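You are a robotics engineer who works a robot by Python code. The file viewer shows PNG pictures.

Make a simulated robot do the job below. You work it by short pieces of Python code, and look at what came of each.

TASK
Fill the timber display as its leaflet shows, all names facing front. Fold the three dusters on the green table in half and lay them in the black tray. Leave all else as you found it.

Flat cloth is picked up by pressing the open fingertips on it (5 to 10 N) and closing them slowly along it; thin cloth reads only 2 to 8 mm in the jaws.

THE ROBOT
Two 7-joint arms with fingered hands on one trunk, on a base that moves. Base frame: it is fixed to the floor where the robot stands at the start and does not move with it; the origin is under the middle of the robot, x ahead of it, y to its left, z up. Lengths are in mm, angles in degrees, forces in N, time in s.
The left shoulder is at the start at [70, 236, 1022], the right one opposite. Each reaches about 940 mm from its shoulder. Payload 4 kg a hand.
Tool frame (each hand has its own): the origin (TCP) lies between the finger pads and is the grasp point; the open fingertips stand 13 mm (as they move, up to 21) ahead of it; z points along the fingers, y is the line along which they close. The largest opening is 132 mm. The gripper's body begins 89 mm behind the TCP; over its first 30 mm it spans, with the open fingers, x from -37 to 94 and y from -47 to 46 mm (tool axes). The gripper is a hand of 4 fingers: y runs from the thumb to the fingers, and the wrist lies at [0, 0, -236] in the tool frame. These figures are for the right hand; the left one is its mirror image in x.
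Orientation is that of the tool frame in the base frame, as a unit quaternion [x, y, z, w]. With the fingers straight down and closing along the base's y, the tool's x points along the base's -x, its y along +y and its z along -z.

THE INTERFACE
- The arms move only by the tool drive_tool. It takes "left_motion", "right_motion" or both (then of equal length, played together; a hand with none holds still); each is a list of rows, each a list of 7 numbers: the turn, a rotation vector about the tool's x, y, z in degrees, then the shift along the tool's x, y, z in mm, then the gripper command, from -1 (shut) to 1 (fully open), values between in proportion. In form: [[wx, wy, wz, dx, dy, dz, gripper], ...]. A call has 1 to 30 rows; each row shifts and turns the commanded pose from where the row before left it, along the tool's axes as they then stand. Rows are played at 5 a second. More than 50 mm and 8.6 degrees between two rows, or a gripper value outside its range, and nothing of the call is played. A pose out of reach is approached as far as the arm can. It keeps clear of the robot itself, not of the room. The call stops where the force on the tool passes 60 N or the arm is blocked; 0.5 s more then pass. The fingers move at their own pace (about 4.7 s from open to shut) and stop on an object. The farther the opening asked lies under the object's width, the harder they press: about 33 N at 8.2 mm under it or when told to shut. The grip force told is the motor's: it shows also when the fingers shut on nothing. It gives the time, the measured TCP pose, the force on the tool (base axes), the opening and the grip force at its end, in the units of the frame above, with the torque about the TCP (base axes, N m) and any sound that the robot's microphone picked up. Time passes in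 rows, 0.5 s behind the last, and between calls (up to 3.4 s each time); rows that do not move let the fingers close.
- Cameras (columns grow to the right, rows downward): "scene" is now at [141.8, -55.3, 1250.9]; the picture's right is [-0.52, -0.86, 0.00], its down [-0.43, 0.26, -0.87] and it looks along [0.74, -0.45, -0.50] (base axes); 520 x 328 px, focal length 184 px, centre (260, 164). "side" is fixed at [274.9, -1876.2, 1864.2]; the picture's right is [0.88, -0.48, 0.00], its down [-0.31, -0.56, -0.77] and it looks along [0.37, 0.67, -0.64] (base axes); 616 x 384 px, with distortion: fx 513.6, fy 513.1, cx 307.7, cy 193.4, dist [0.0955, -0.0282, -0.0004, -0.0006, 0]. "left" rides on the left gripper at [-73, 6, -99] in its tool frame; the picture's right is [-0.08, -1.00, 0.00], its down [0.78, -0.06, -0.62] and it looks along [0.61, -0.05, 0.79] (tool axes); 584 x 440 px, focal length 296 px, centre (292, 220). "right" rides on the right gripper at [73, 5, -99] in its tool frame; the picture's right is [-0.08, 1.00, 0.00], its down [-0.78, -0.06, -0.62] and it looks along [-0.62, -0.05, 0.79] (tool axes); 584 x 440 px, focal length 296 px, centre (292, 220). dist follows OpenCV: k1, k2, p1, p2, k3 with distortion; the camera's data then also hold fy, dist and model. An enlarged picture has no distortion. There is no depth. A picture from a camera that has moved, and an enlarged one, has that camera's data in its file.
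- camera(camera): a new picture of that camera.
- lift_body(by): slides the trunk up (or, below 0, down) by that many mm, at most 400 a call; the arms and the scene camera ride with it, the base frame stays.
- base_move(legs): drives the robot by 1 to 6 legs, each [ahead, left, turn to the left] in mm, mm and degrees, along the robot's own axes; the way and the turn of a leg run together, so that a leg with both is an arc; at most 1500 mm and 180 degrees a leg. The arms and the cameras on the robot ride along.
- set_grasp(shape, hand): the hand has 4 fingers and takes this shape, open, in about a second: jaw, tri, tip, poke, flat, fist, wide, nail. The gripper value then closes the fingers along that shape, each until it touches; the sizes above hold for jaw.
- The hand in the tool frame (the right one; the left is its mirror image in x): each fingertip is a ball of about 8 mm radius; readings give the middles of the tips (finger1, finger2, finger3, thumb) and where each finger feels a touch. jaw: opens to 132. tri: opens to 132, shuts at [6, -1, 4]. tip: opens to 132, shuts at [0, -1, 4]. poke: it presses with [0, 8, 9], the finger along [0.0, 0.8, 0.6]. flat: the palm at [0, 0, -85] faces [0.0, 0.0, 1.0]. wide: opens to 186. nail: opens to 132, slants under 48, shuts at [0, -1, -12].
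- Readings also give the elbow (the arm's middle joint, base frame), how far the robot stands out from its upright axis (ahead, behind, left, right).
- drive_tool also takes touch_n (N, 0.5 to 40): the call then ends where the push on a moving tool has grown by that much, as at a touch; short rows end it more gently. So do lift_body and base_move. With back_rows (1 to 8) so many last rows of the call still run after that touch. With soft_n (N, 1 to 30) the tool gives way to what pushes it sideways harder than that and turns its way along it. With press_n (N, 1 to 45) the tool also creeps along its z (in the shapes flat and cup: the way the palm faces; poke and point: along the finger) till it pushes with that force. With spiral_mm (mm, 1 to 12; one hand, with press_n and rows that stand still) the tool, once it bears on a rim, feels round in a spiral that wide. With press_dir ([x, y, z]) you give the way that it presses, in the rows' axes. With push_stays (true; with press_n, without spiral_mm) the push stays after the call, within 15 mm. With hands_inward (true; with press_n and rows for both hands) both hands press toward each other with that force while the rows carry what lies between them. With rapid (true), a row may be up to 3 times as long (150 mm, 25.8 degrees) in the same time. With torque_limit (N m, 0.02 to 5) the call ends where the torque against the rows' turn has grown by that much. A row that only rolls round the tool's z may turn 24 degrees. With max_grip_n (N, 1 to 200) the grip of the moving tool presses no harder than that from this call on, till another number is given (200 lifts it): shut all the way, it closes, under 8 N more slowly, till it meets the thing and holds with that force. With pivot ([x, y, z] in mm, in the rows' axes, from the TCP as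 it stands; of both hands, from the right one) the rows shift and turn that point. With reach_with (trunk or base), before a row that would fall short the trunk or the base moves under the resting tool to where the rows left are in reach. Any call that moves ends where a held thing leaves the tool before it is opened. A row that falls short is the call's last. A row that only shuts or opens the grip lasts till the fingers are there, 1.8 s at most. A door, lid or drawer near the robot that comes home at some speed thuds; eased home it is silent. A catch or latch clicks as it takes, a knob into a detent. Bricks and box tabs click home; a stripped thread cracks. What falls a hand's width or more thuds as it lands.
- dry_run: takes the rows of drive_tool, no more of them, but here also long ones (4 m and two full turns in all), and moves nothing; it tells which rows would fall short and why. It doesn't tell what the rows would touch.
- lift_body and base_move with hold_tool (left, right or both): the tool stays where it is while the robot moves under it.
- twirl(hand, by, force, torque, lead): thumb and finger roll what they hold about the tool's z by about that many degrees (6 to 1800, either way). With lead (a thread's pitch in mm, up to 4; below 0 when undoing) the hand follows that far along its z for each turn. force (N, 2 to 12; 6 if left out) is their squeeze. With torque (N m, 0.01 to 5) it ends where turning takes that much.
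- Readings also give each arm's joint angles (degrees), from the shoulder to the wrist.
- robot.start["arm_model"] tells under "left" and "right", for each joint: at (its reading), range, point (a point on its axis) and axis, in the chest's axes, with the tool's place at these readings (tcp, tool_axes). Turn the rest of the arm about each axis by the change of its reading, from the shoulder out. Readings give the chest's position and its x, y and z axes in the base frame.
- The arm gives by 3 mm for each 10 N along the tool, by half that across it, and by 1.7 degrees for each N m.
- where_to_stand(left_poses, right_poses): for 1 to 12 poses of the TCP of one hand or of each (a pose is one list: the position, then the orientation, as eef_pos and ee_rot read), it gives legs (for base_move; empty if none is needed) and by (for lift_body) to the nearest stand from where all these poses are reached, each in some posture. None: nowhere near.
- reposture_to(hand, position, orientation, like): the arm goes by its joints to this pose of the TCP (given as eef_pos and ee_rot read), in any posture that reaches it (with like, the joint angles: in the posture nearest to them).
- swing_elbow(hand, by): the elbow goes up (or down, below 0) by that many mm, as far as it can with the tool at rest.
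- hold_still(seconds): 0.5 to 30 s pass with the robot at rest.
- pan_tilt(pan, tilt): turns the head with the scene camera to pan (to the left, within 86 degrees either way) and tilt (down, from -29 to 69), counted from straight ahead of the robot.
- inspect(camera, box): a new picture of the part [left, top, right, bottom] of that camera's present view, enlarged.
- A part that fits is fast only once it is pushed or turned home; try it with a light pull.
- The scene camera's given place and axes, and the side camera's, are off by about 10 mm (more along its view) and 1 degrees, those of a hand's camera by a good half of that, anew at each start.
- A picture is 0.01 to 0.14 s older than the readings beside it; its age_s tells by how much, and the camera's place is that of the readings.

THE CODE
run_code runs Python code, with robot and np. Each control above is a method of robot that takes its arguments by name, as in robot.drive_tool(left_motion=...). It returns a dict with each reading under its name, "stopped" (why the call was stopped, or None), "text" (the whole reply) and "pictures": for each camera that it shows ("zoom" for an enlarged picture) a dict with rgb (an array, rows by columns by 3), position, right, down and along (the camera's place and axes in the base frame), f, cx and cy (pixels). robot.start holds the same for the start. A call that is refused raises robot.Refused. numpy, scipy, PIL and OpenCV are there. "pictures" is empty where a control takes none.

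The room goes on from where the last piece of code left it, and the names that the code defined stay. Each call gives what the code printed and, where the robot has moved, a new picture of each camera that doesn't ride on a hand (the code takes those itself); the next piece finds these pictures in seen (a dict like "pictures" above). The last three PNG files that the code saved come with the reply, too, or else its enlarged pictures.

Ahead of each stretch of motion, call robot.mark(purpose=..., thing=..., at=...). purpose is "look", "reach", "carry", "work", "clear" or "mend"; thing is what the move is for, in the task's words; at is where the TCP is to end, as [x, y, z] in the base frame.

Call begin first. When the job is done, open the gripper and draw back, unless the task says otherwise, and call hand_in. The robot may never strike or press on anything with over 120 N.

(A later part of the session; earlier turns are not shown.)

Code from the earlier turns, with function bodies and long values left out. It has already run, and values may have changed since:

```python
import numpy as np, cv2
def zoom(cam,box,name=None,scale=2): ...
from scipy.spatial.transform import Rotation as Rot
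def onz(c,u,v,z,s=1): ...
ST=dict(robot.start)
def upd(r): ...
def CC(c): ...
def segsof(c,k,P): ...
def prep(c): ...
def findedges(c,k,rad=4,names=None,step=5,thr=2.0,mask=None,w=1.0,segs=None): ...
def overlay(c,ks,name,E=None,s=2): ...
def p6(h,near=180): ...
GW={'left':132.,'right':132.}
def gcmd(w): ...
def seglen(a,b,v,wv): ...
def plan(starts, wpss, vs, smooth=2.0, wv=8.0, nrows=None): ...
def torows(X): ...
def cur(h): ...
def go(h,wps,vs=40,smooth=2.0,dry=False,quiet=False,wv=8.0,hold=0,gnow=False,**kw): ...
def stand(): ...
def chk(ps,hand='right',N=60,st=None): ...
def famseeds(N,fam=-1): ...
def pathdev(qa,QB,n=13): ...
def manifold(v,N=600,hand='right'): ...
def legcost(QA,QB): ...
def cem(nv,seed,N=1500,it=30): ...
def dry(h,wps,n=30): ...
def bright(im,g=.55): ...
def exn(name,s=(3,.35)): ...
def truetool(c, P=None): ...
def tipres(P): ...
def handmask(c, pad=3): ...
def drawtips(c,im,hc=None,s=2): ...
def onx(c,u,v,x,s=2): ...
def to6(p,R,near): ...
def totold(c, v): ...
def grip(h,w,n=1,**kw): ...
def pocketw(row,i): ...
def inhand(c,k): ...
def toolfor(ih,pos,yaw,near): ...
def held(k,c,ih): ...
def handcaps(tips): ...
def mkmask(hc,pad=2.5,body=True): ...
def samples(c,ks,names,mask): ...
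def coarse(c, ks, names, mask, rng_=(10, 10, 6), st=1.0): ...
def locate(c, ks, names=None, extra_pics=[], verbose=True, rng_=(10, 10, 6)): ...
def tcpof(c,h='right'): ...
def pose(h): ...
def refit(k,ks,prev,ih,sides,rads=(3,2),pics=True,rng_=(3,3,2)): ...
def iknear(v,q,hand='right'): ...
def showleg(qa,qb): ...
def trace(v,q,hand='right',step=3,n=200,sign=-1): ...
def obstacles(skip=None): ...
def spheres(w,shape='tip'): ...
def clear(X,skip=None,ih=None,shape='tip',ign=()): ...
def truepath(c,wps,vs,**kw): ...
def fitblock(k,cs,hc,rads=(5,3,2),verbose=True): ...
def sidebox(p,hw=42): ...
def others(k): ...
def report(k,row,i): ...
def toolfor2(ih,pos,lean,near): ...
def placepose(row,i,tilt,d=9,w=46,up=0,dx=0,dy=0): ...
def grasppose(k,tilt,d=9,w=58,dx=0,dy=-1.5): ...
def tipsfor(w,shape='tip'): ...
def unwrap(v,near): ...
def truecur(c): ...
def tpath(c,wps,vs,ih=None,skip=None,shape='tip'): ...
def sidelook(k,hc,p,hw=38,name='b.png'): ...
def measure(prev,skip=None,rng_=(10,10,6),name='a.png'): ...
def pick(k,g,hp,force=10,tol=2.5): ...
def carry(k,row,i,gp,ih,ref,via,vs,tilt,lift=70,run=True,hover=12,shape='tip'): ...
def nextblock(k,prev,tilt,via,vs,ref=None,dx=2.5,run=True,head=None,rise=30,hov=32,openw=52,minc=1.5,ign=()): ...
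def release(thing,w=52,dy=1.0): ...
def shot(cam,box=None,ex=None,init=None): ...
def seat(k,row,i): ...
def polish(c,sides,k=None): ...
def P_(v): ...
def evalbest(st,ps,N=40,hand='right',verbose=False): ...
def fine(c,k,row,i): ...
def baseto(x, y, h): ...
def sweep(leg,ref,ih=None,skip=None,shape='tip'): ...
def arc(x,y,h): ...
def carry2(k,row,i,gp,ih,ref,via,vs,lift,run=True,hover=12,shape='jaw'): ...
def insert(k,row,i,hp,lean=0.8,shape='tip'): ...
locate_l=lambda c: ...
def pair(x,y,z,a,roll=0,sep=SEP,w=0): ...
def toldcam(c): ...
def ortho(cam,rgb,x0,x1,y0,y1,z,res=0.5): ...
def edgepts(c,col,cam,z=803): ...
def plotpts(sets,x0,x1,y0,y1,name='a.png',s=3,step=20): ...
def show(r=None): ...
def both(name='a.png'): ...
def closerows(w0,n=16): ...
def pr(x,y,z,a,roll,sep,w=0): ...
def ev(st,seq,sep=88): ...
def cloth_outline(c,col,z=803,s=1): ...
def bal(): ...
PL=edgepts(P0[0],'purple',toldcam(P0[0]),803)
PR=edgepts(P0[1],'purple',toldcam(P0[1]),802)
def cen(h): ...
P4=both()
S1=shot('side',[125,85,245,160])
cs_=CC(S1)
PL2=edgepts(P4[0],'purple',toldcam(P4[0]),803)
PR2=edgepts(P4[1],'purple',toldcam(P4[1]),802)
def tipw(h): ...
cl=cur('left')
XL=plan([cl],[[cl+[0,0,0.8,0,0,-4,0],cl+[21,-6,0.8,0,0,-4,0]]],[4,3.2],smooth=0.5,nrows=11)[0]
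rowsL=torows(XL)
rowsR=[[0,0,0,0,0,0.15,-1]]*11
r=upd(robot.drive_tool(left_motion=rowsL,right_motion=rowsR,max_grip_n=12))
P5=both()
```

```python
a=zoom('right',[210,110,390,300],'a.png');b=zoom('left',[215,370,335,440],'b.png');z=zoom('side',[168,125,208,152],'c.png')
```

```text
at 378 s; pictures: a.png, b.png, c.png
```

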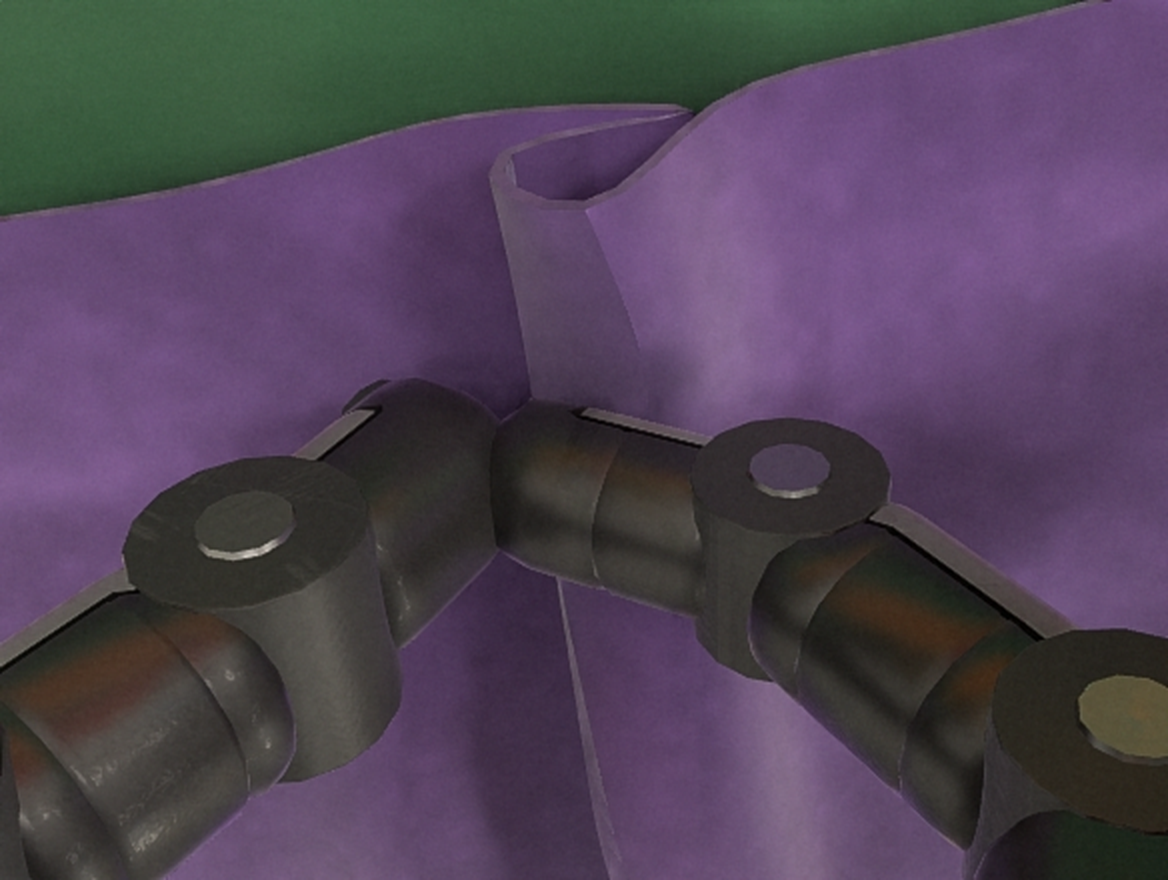

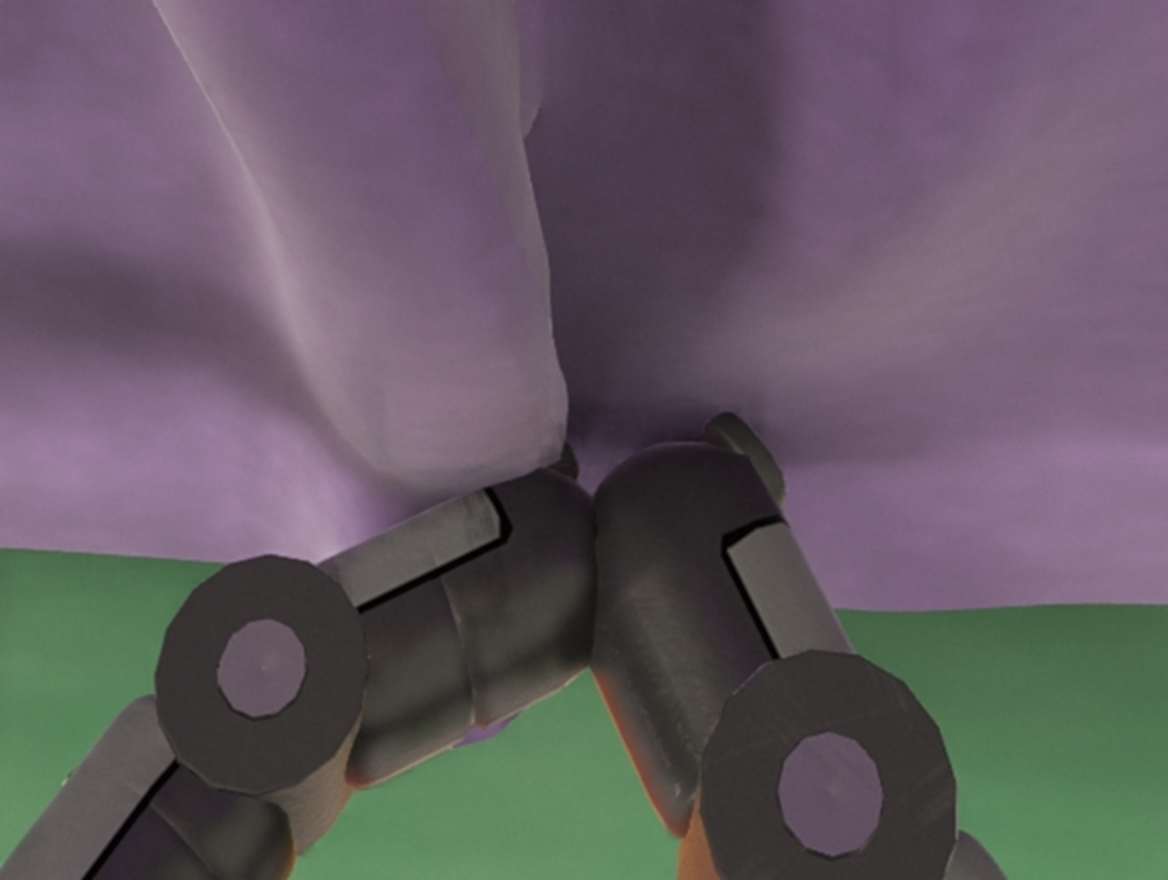

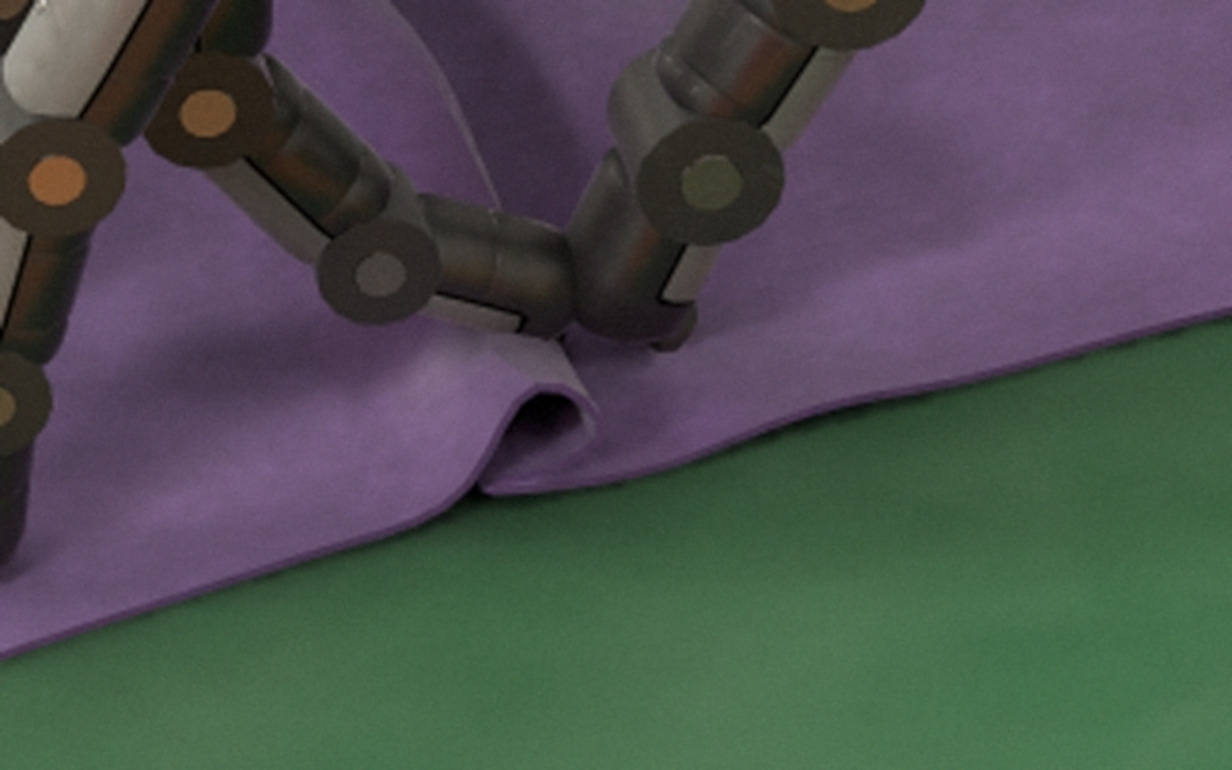

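```python
PL2=edgepts(P5[0],'purple',toldcam(P5[0]),803);PR2=edgepts(P5[1],'purple',toldcam(P5[1]),802)
plotpts([(PL,(170,170,255),1),(PR,(255,170,170),1),(PL2,(0,0,255),1),(PR2,(255,0,0),1),(tipw('left'),(0,0,255),5),(tipw('right'),(255,0,0),5)],500,820,-320,0,name='c.png')
c=cur('right');cl=cur('left')
Rs=np.array([596,-256,825,264,0,-12,8.])
wR=[c+[0,0,22,0,0,-2,8],Rs+[0,0,12,0,0,0,0],Rs,Rs+[-26,4,-4,0,0,0,0]]
go('right',wR,[10,16,8,5],dry=True)
```

```text
15 rows; every row is in reach
right fingertips at the last pose, as now bent (base frame): [[490.0, -266.0, 834.0], [568.0, -251.0, 821.0], [495.0, -221.0, 834.0], [581.0, -253.0, 816.0]]
at 378 s; pictures: scene, side, c.png
```

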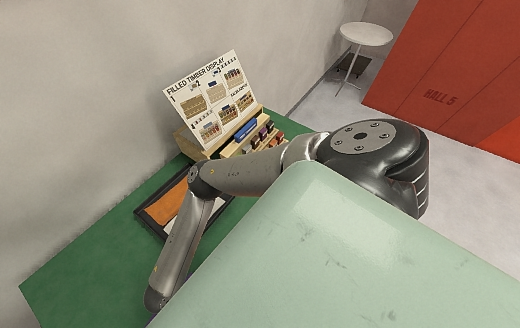

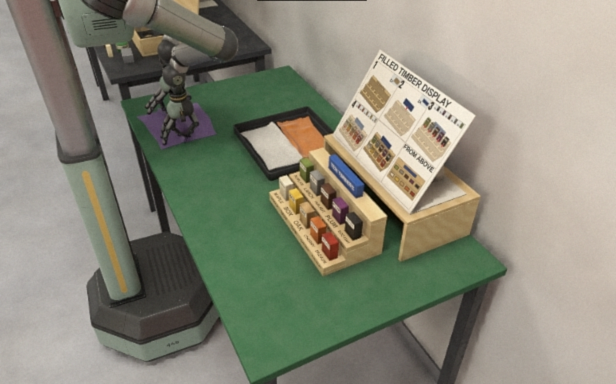

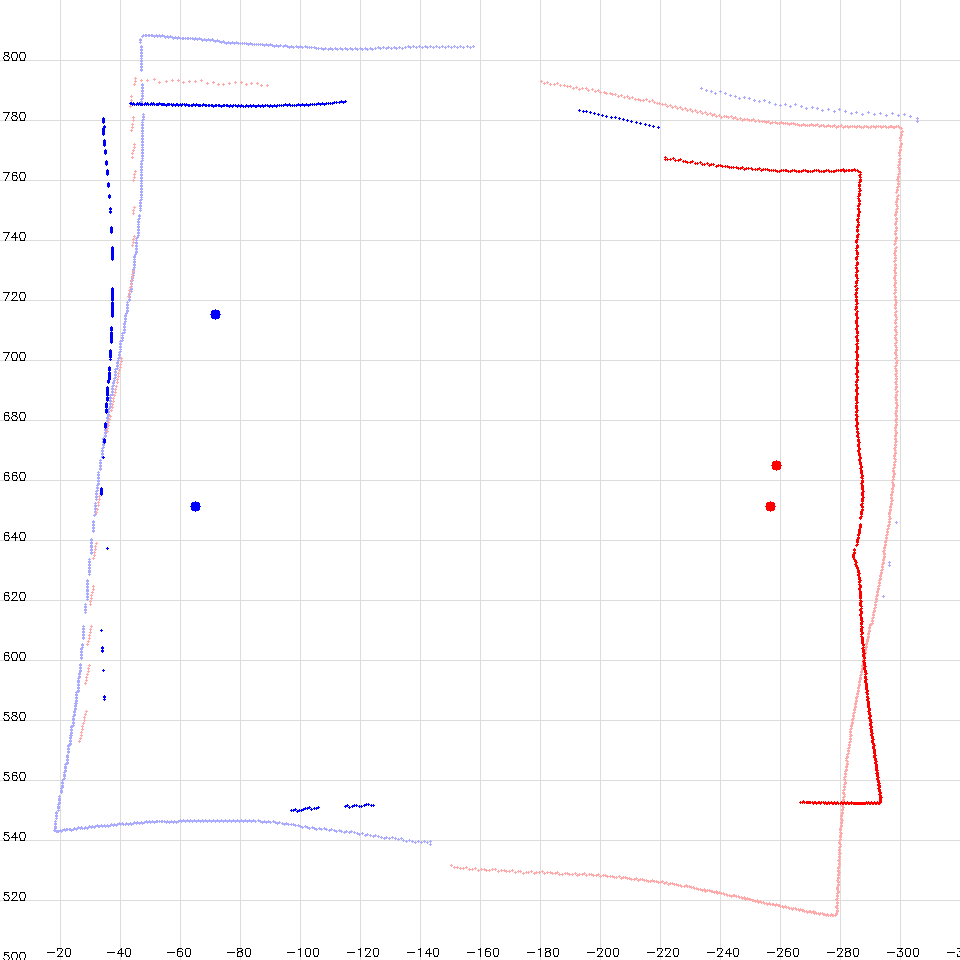

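```python
robot.mark(purpose="mend",thing="purple duster",at=[572,-252,820])
GW['right']=8
c=cur('right')
Rs=np.array([596,-256,823,264,0,-12,8.])
r=go('right',[c+[-3,0,22,0,0,-2,0],Rs+[0,0,14,0,0,0,0],Rs],[10,16,8],smooth=1,gnow=True,quiet=True)
r=upd(robot.drive_tool(right_motion=[[0,0,0,0,0,0,gcmd(8)]]*4,press_n=3))
show(r);P6=both();z=zoom('side',[125,85,245,160],'b.png')
```

```text
left t 381.3 [683.3 -68.9 817.1 264.2   0.1  -3.9  46. ] F [-0.1, 0.1, 0.3] M [-0.03, 0.01, 0.0] w 45.8 gf 0.0 tips [[-23.4, 101.7, -10.6], [-0.1, 31.7, 5.1], [22.6, 102.7, -12.0], [0.3, -32.3, 2.9]] q [  56.   56. -121.  114.  -40.  -36.  -44.]
right t 381.3 [ 637.6 -257.8  832.1  264.     0.3   -4.4    8. ] F [-0.3, 0.2, -0.4] M [-0.02, -0.07, 0.01] w 7.5 gf 0.1 tips [[22.2, 99.5, -9.0], [-0.5, 12.0, 4.9], [-22.9, 99.9, -9.3], [-0.4, -14.4, 3.8]] q [  56.   -8. -119.   90.  -66.  -30.    9.]
stopped None []
at 381 s; pictures: scene, side, a.png, b.png
```

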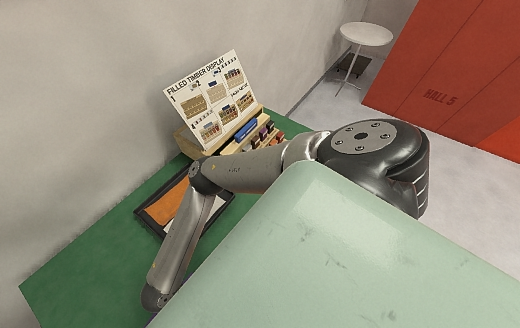

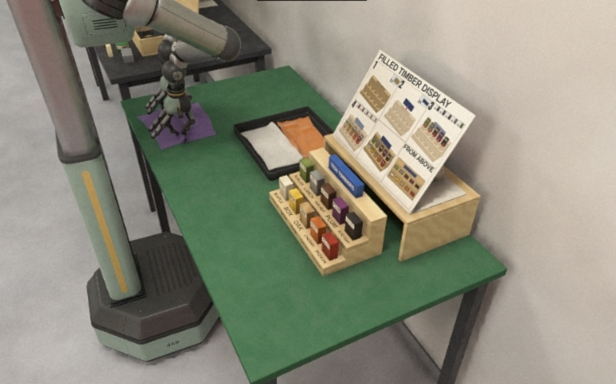

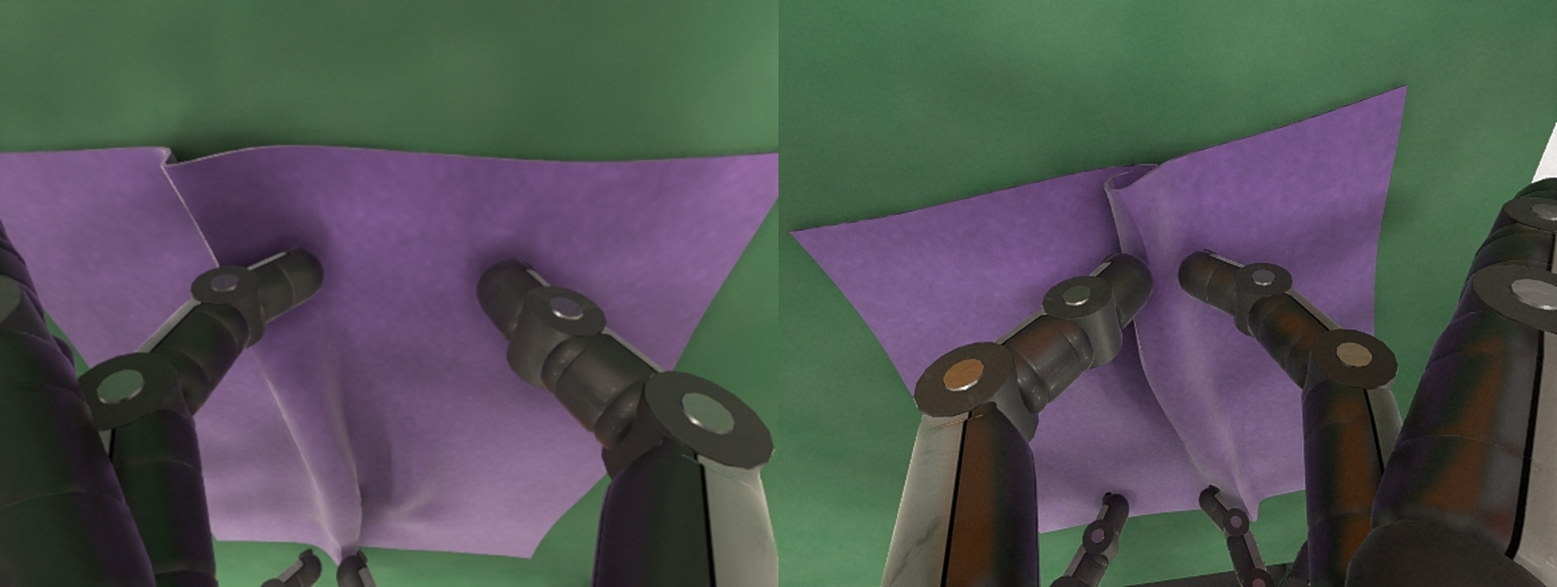

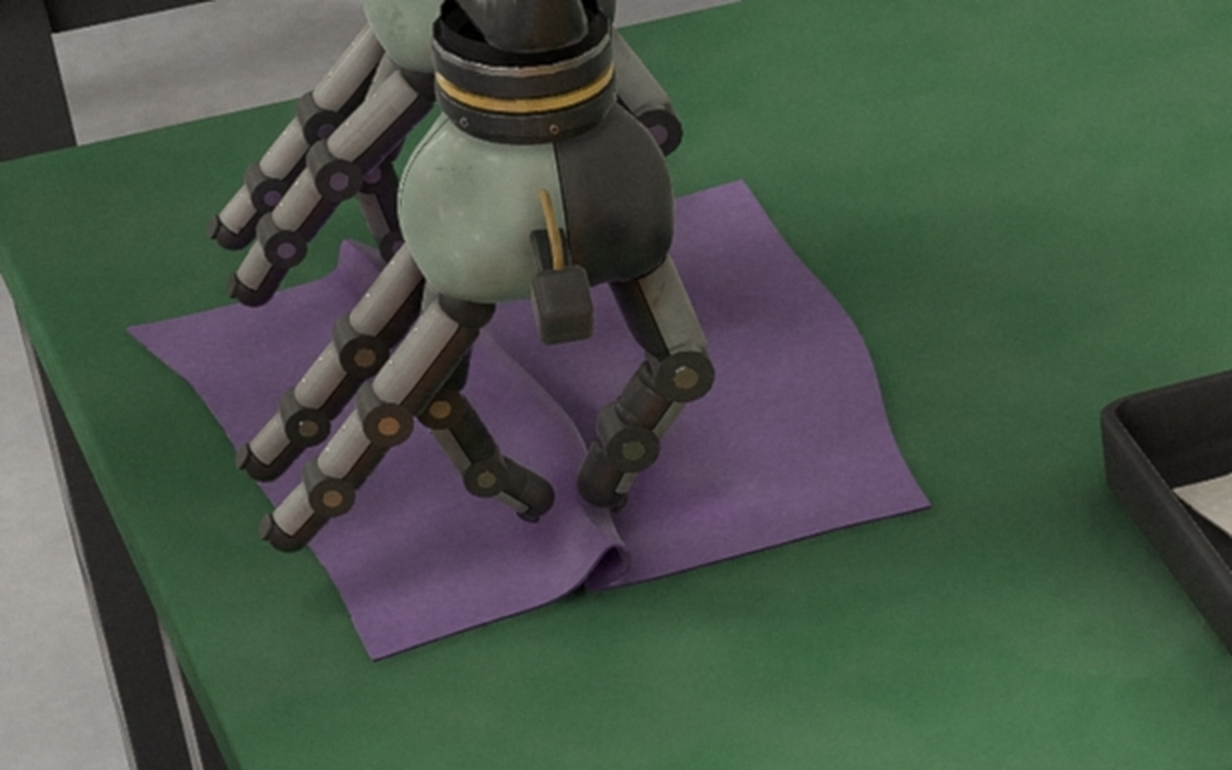

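```python
r=go('right',[Rs+[6,0,13,0,0,2,0],Rs],[16,8],smooth=1,gnow=True)
if not r['stopped']:
    r=upd(robot.drive_tool(left_motion=[[0,0,0,0,0,0,gcmd(46)]]*4,right_motion=[[0,0,0,0,0,0,gcmd(8)]]*4,press_n=3));show(r)
    if min(ST['left_ft_force'][2],ST['right_ft_force'][2])>1.2 and not r['stopped']:
        cl=cur('left');c=cur('right')
        r=go(['left','right'],[[cl+[17,-4,0,0,0,0,0]],[c+[-22,4,0,0,0,0,0]]],[4],smooth=1,quiet=True,press_n=3)
show(r);P6=both();z=zoom('side',[125,85,245,160],'b.png')
```

```text
right t 383.0 rows 6 stop: None | at [ 596.1 -256.3  822.7  263.9   -0.1  -11.9] err [ 0.1 -0.3 -0.3 -0.1 -0.1  0.1] F [-0.7, 0.4, 0.2] w 7.5 gf 0.1 q [  52.   -7. -118.   88.  -64.  -25.    7.]
   left_touch [None, None, None, [3.1, -36.2, 13.1]]
left t 384.3 [683.7 -69.  817.3 264.2   0.1  -3.8  46. ] F [-0.3, -0.1, 2.4] M [-0.02, -0.06, 0.0] w 44.9 gf 0.0 tips [[-23.4, 101.7, -10.6], [-0.1, 31.7, 5.1], [22.6, 102.7, -12.0], [-0.5, -32.4, 4.0]] q [  56.   56. -121.  114.  -40.  -36.  -44.]
right t 384.3 [ 595.7 -256.4  819.3  263.9   -0.1  -11.8    8. ] F [0.2, -1.1, 3.4] M [0.02, -0.15, -0.02] w 7.8 gf 0.0 tips [[22.7, 102.2, -12.6], [-0.5, 12.0, 4.9], [-22.9, 99.9, -9.3], [-0.2, -13.4, 2.1]] q [  52.   -7. -119.   88.  -64.  -25.    6.]
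stopped None [('left_touch', [None, None, None, [2.6, -35.3, 13.8]])]
left t 386.2 [699.7 -72.5 817.2 264.3   0.1  -3.8  46. ] F [-2.4, 0.6, 4.0] M [-0.03, -0.09, 0.0] w 44.4 gf 0.0 tips [[-23.4, 101.7, -10.6], [-0.1, 31.7, 5.1], [22.6, 102.7, -12.0], [-0.5, -32.4, 4.0]] q [  56.   55. -120.  112.  -42.  -34.  -43.]
right t 386.2 [ 573.2 -252.   820.4  263.9   -0.1  -11.8    8. ] F [1.4, -0.6, 1.8] M [0.04, -0.1, -0.01] w 6.7 gf 0.0 tips [[22.7, 102.2, -12.6], [-0.5, 12.0, 4.9], [-22.9, 99.9, -9.3], [-0.1, -14.1, 3.9]] q [  50.   -8. -119.   89.  -65.  -27.    9.]
stopped None [('left_touch', [None, None, None, [1.5, -34.4, 14.1]])]
at 386 s; pictures: scene, side, a.png, b.png
```

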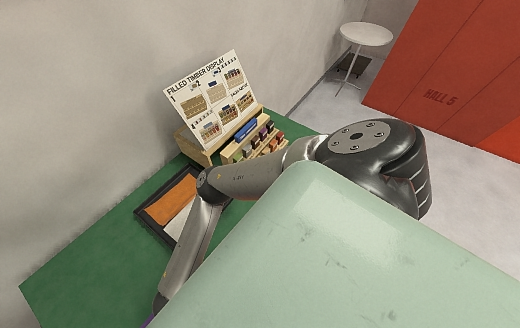

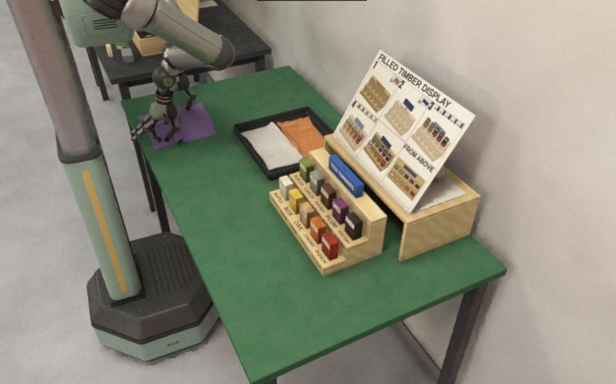

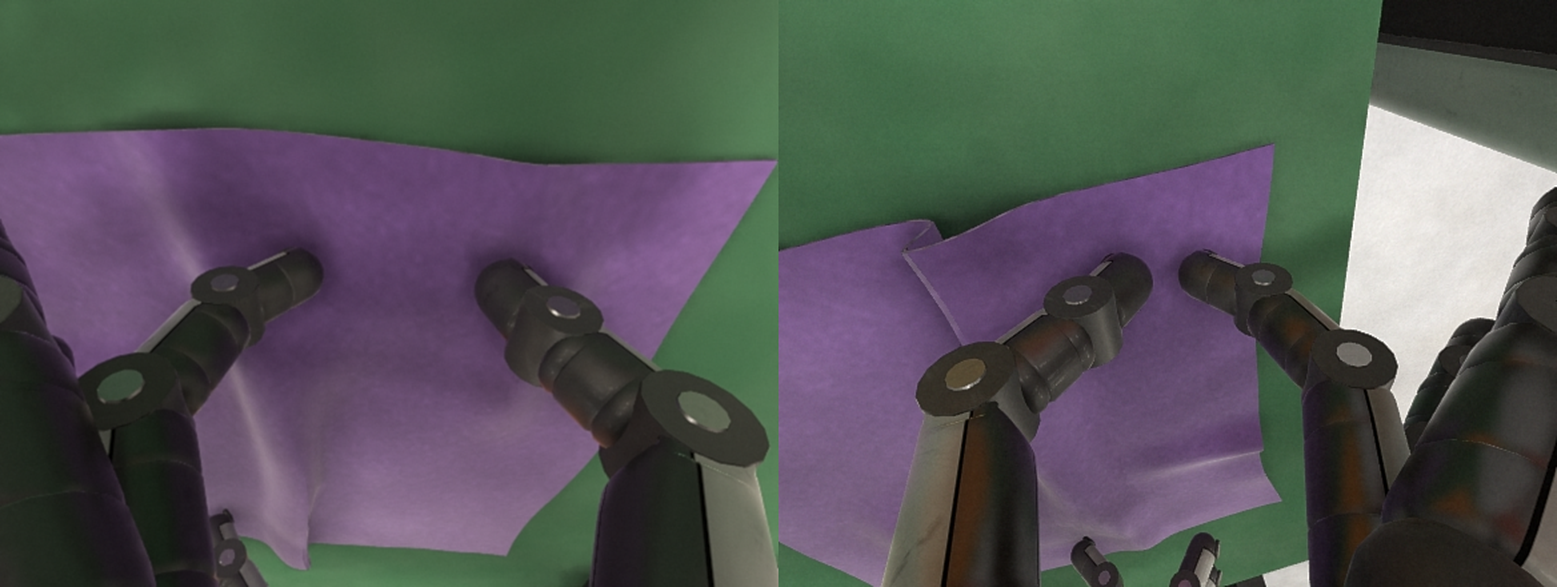

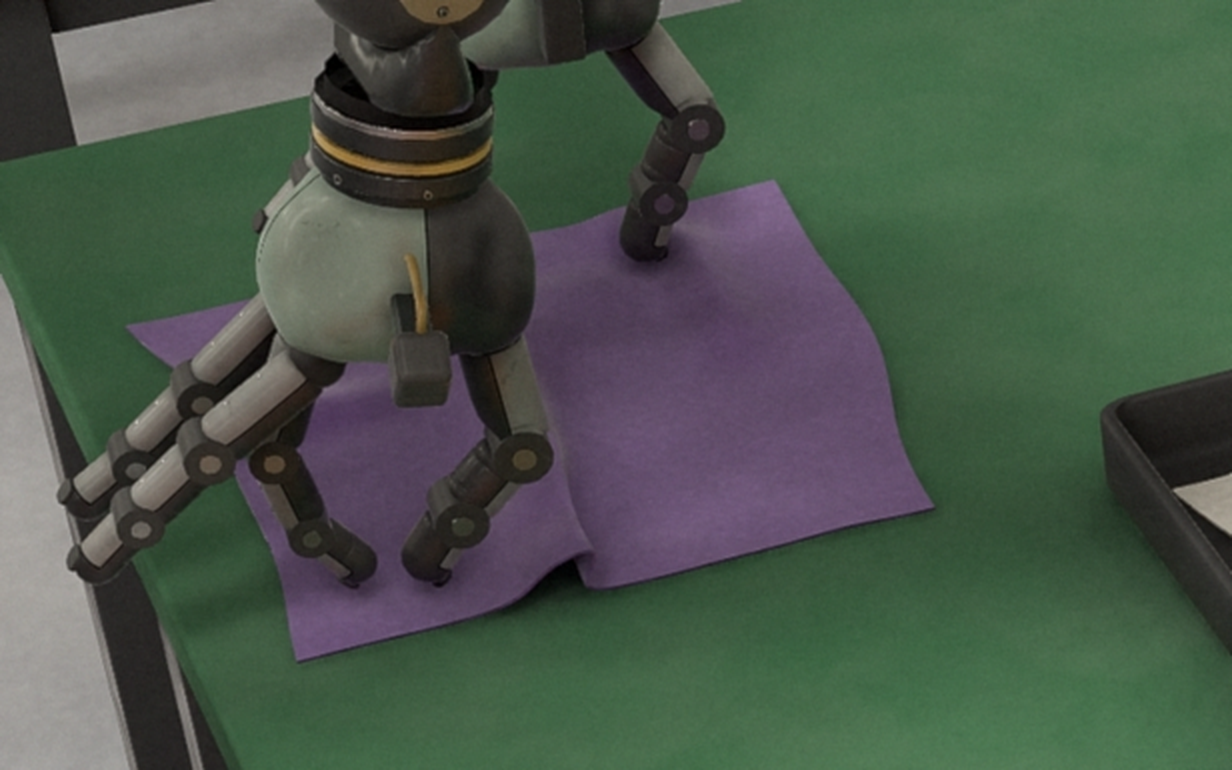

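```python
robot.mark(purpose="reach",thing="purple duster",at=[630,-254,818])
cl=cur('left');c=cur('right')
wL=[cl+[0,0,10,0,0,0,0],[660,-66,840,264,0,-0.7,30]]
wR=[c+[2,0,20,0,0,0,0],[628,-254,842,264,0,0,32]]
r=go(['left','right'],[wL,wR],[10,12],smooth=1,gnow=True,hold=1)
show(r);P7=both();z=zoom('side',[140,100,230,156],'b.png')
PL2=edgepts(P7[0],'purple',toldcam(P7[0]),803);PR2=edgepts(P7[1],'purple',toldcam(P7[1]),802)
plotpts([(PL,(170,170,255),1),(PR,(255,170,170),1),(PL2,(0,0,255),1),(PR2,(255,0,0),1),(tipw('left'),(0,0,255),5),(tipw('right'),(255,0,0),5)],500,820,-320,0,name='c.png')
```

```text
left t 388.6 rows 9 stop: None | at [660.4 -66.5 839.1 264.2  -0.2  -0.7] err [ 0.4 -0.5 -0.9  0.2 -0.2  0. ] F [0.1, 0.1, 0.1] w 30.2 gf 0.0 q [  54.   61. -122.  121.  -36.  -43.  -47.]
right t 388.6 rows 9 stop: None | at [ 627.9 -254.1  842.   264.     0.1   -0.3] err [-0.1 -0.1  0.  -0.   0.1 -0.3] F [-0.4, 0.1, -0.3] w 30.7 gf 0.1 q [  55.  -10. -119.   93.  -69.  -36.   15.]
left t 388.6 [660.4 -66.5 839.1 264.2  -0.2  -0.7  30. ] F [0.1, 0.1, 0.1] M [-0.01, 0.02, 0.0] w 30.2 gf 0.0 tips [[-23.3, 100.4, -10.1], [0.2, 22.0, 6.1], [23.1, 100.9, -10.1], [0.3, -25.5, 3.9]] q [  54.   61. -122.  121.  -36.  -43.  -47.]
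right t 388.6 [ 627.9 -254.1  842.   264.     0.1   -0.3   32. ] F [-0.4, 0.1, -0.3] M [-0.01, -0.08, 0.0] w 30.7 gf 0.1 tips [[22.7, 102.2, -12.6], [0.1, 24.2, 5.0], [-22.7, 102.4, -11.9], [0.4, -24.5, 4.6]] q [  55.  -10. -119.   93.  -69.  -36.   15.]
stopped None []
at 389 s; pictures: scene, side, a.png, b.png, c.png
```

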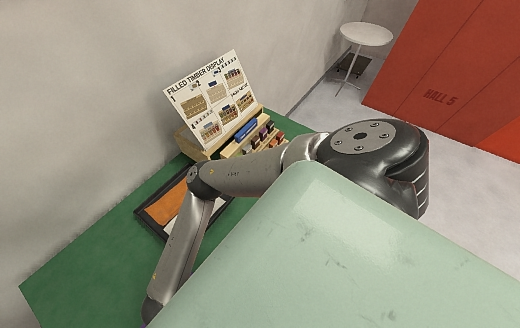

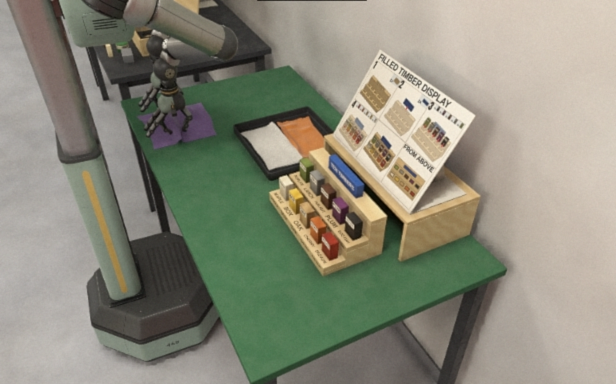

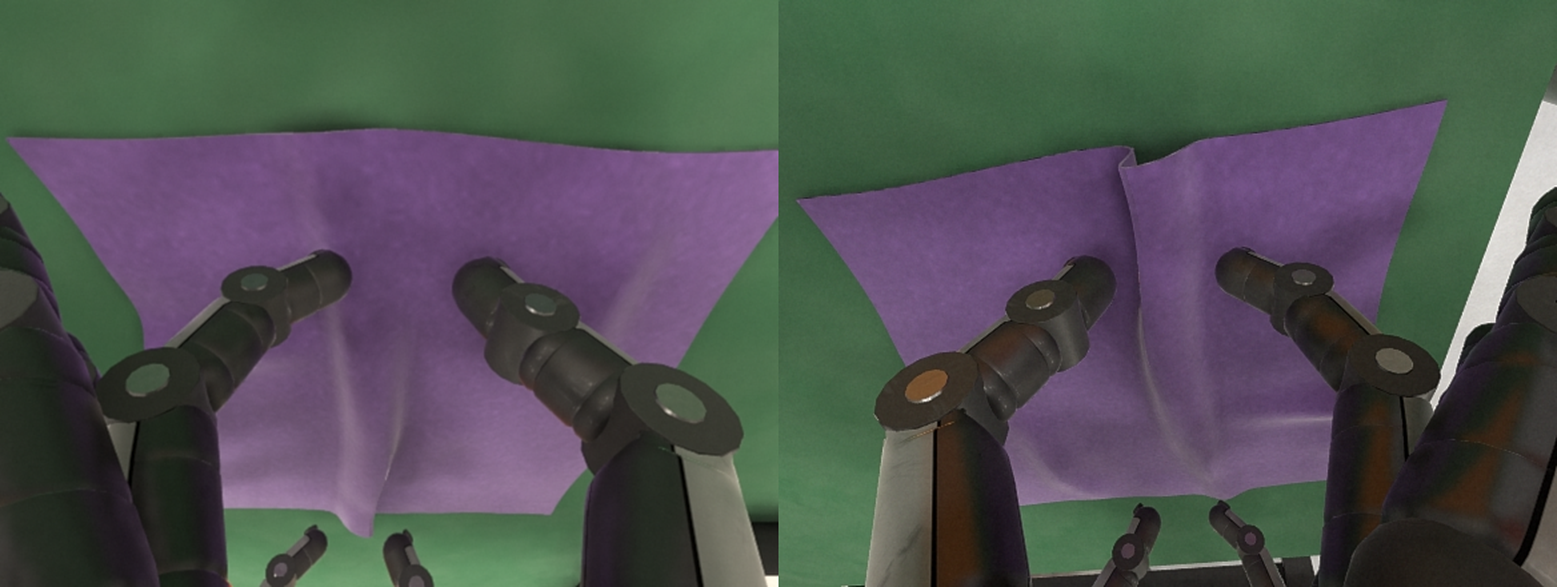

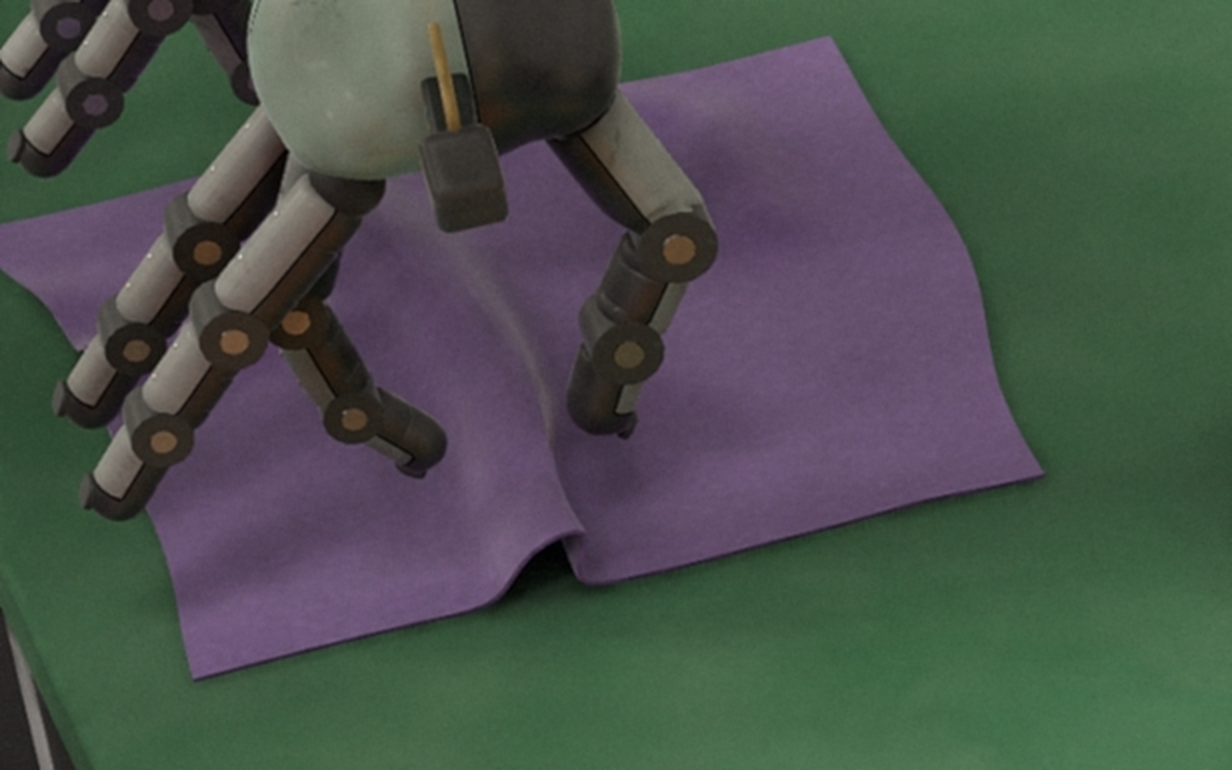

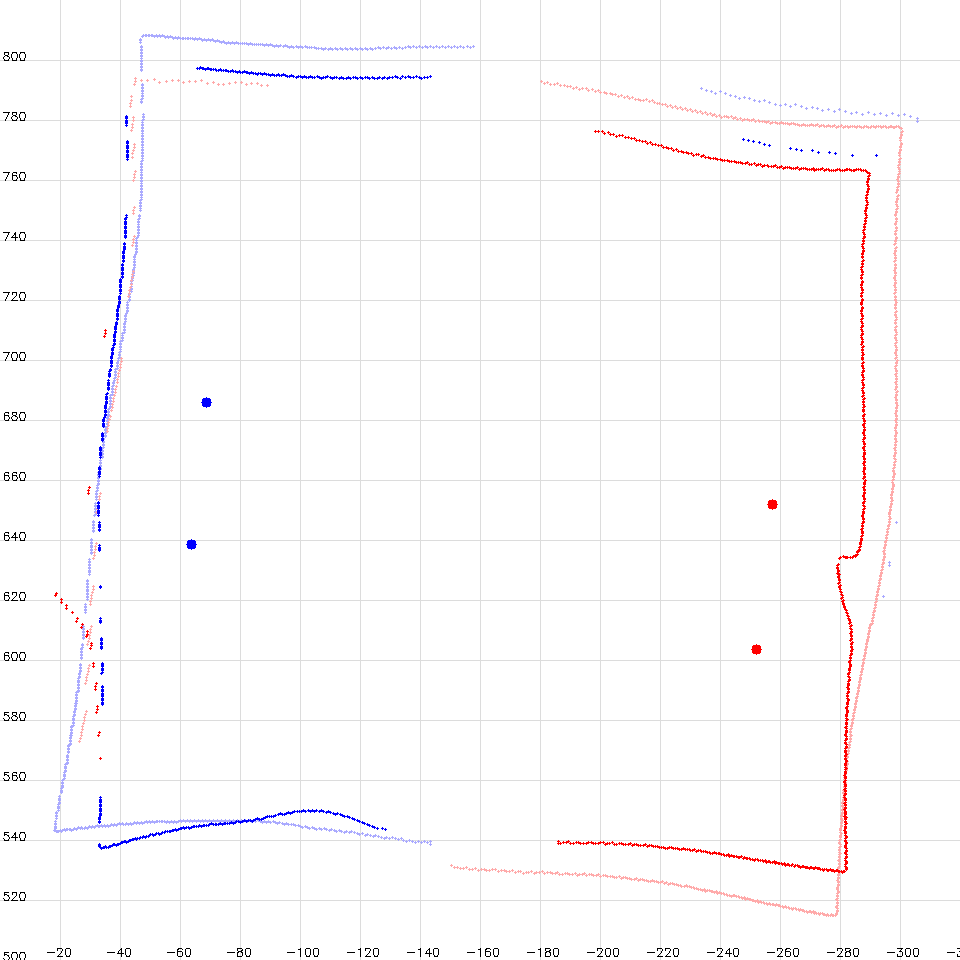

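```python
Rg=np.array([625.5,-254,817.5,264,0,-2.2,32.])
r=go('right',[Rg+[1.5,0,10,0,0,0,0],Rg],[9,5],smooth=1)
show(r);P8=both();z=zoom('side',[160,120,210,152],'b.png')
```

```text
right t 389.9 rows 5 stop: None | at [ 625.8 -254.1  817.8  264.    -0.2   -2.1] err [ 0.3 -0.1  0.3 -0.  -0.2  0.1] F [-0.4, 0.0, 0.3] w 30.7 gf 0.1 q [  53.  -10. -121.   88.  -65.  -34.   10.]
left t 389.9 [660.4 -66.5 839.1 264.2  -0.2  -0.7  30. ] F [0.2, 0.0, 0.0] M [0.0, 0.03, 0.0] w 30.2 gf 0.1 tips [[-23.0, 102.7, -11.3], [0.2, 22.0, 6.1], [23.1, 100.9, -10.1], [0.3, -25.5, 3.9]] q [  54.   61. -122.  121.  -36.  -43.  -47.]
right t 389.9 [ 625.8 -254.1  817.8  264.    -0.2   -2.1   32. ] F [-0.4, 0.0, 0.3] M [0.02, -0.09, 0.01] w 30.7 gf 0.1 tips [[22.7, 102.2, -12.6], [0.1, 24.2, 5.0], [-22.7, 102.4, -11.9], [0.4, -24.5, 4.6]] q [  53.  -10. -121.   88.  -65.  -34.   10.]
stopped None []
at 390 s; pictures: scene, side, a.png, b.png
```

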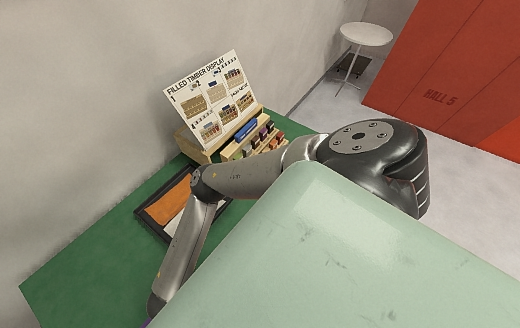

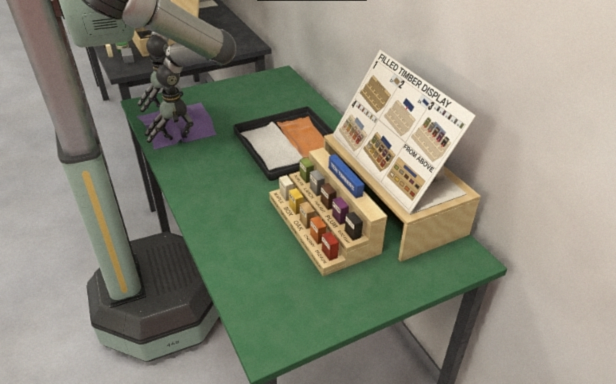

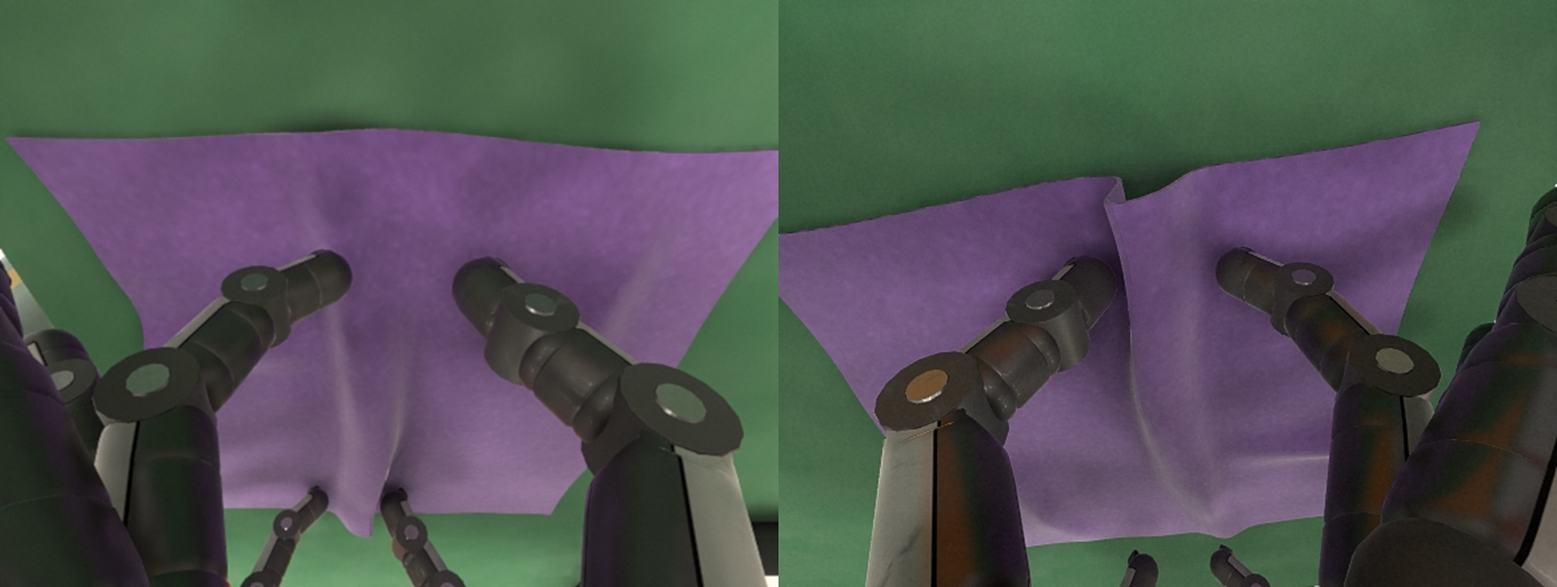

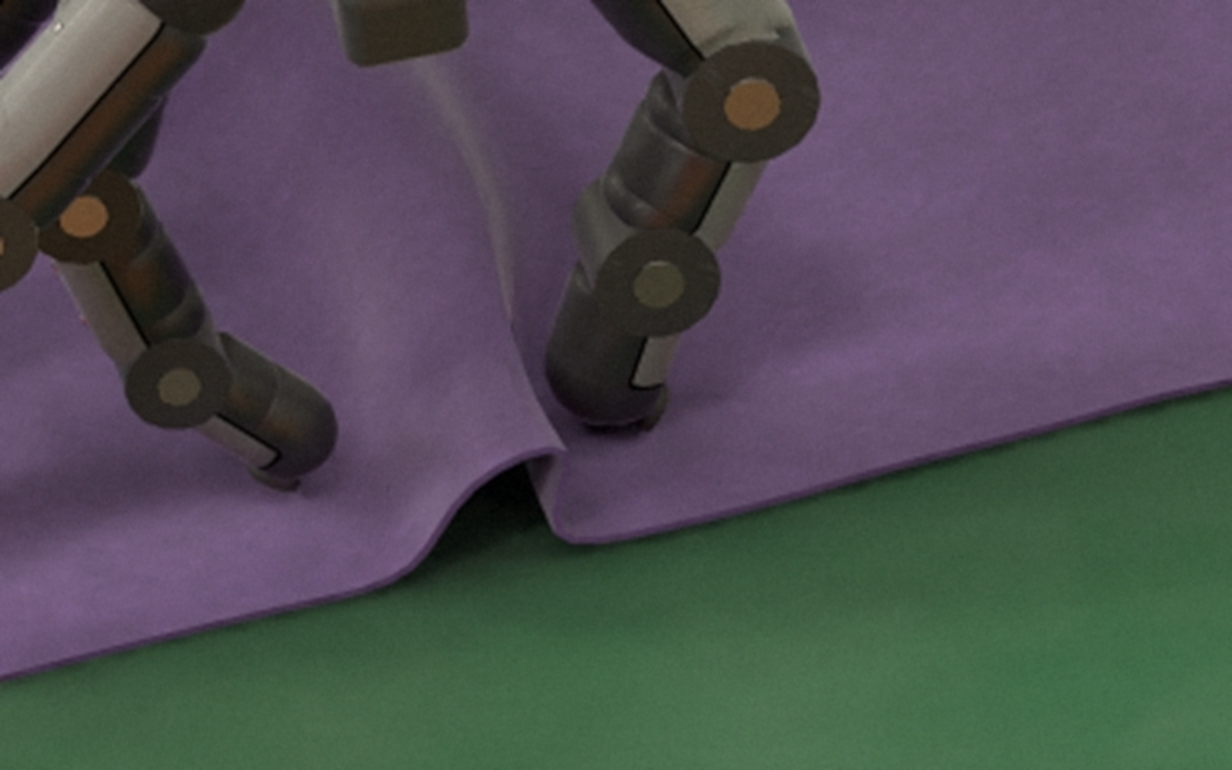

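```python
print(cur('left'), cur('right'))
both()
zoom('side',[125,85,245,160],'z1.png')
```

```text
[660.4 -66.5 839.1 264.2  -0.2  -0.7  30. ] [ 625.8 -254.1  817.8  264.    -0.2   -2.1   32. ]
at 390 s; pictures: a.png, z1.png
```

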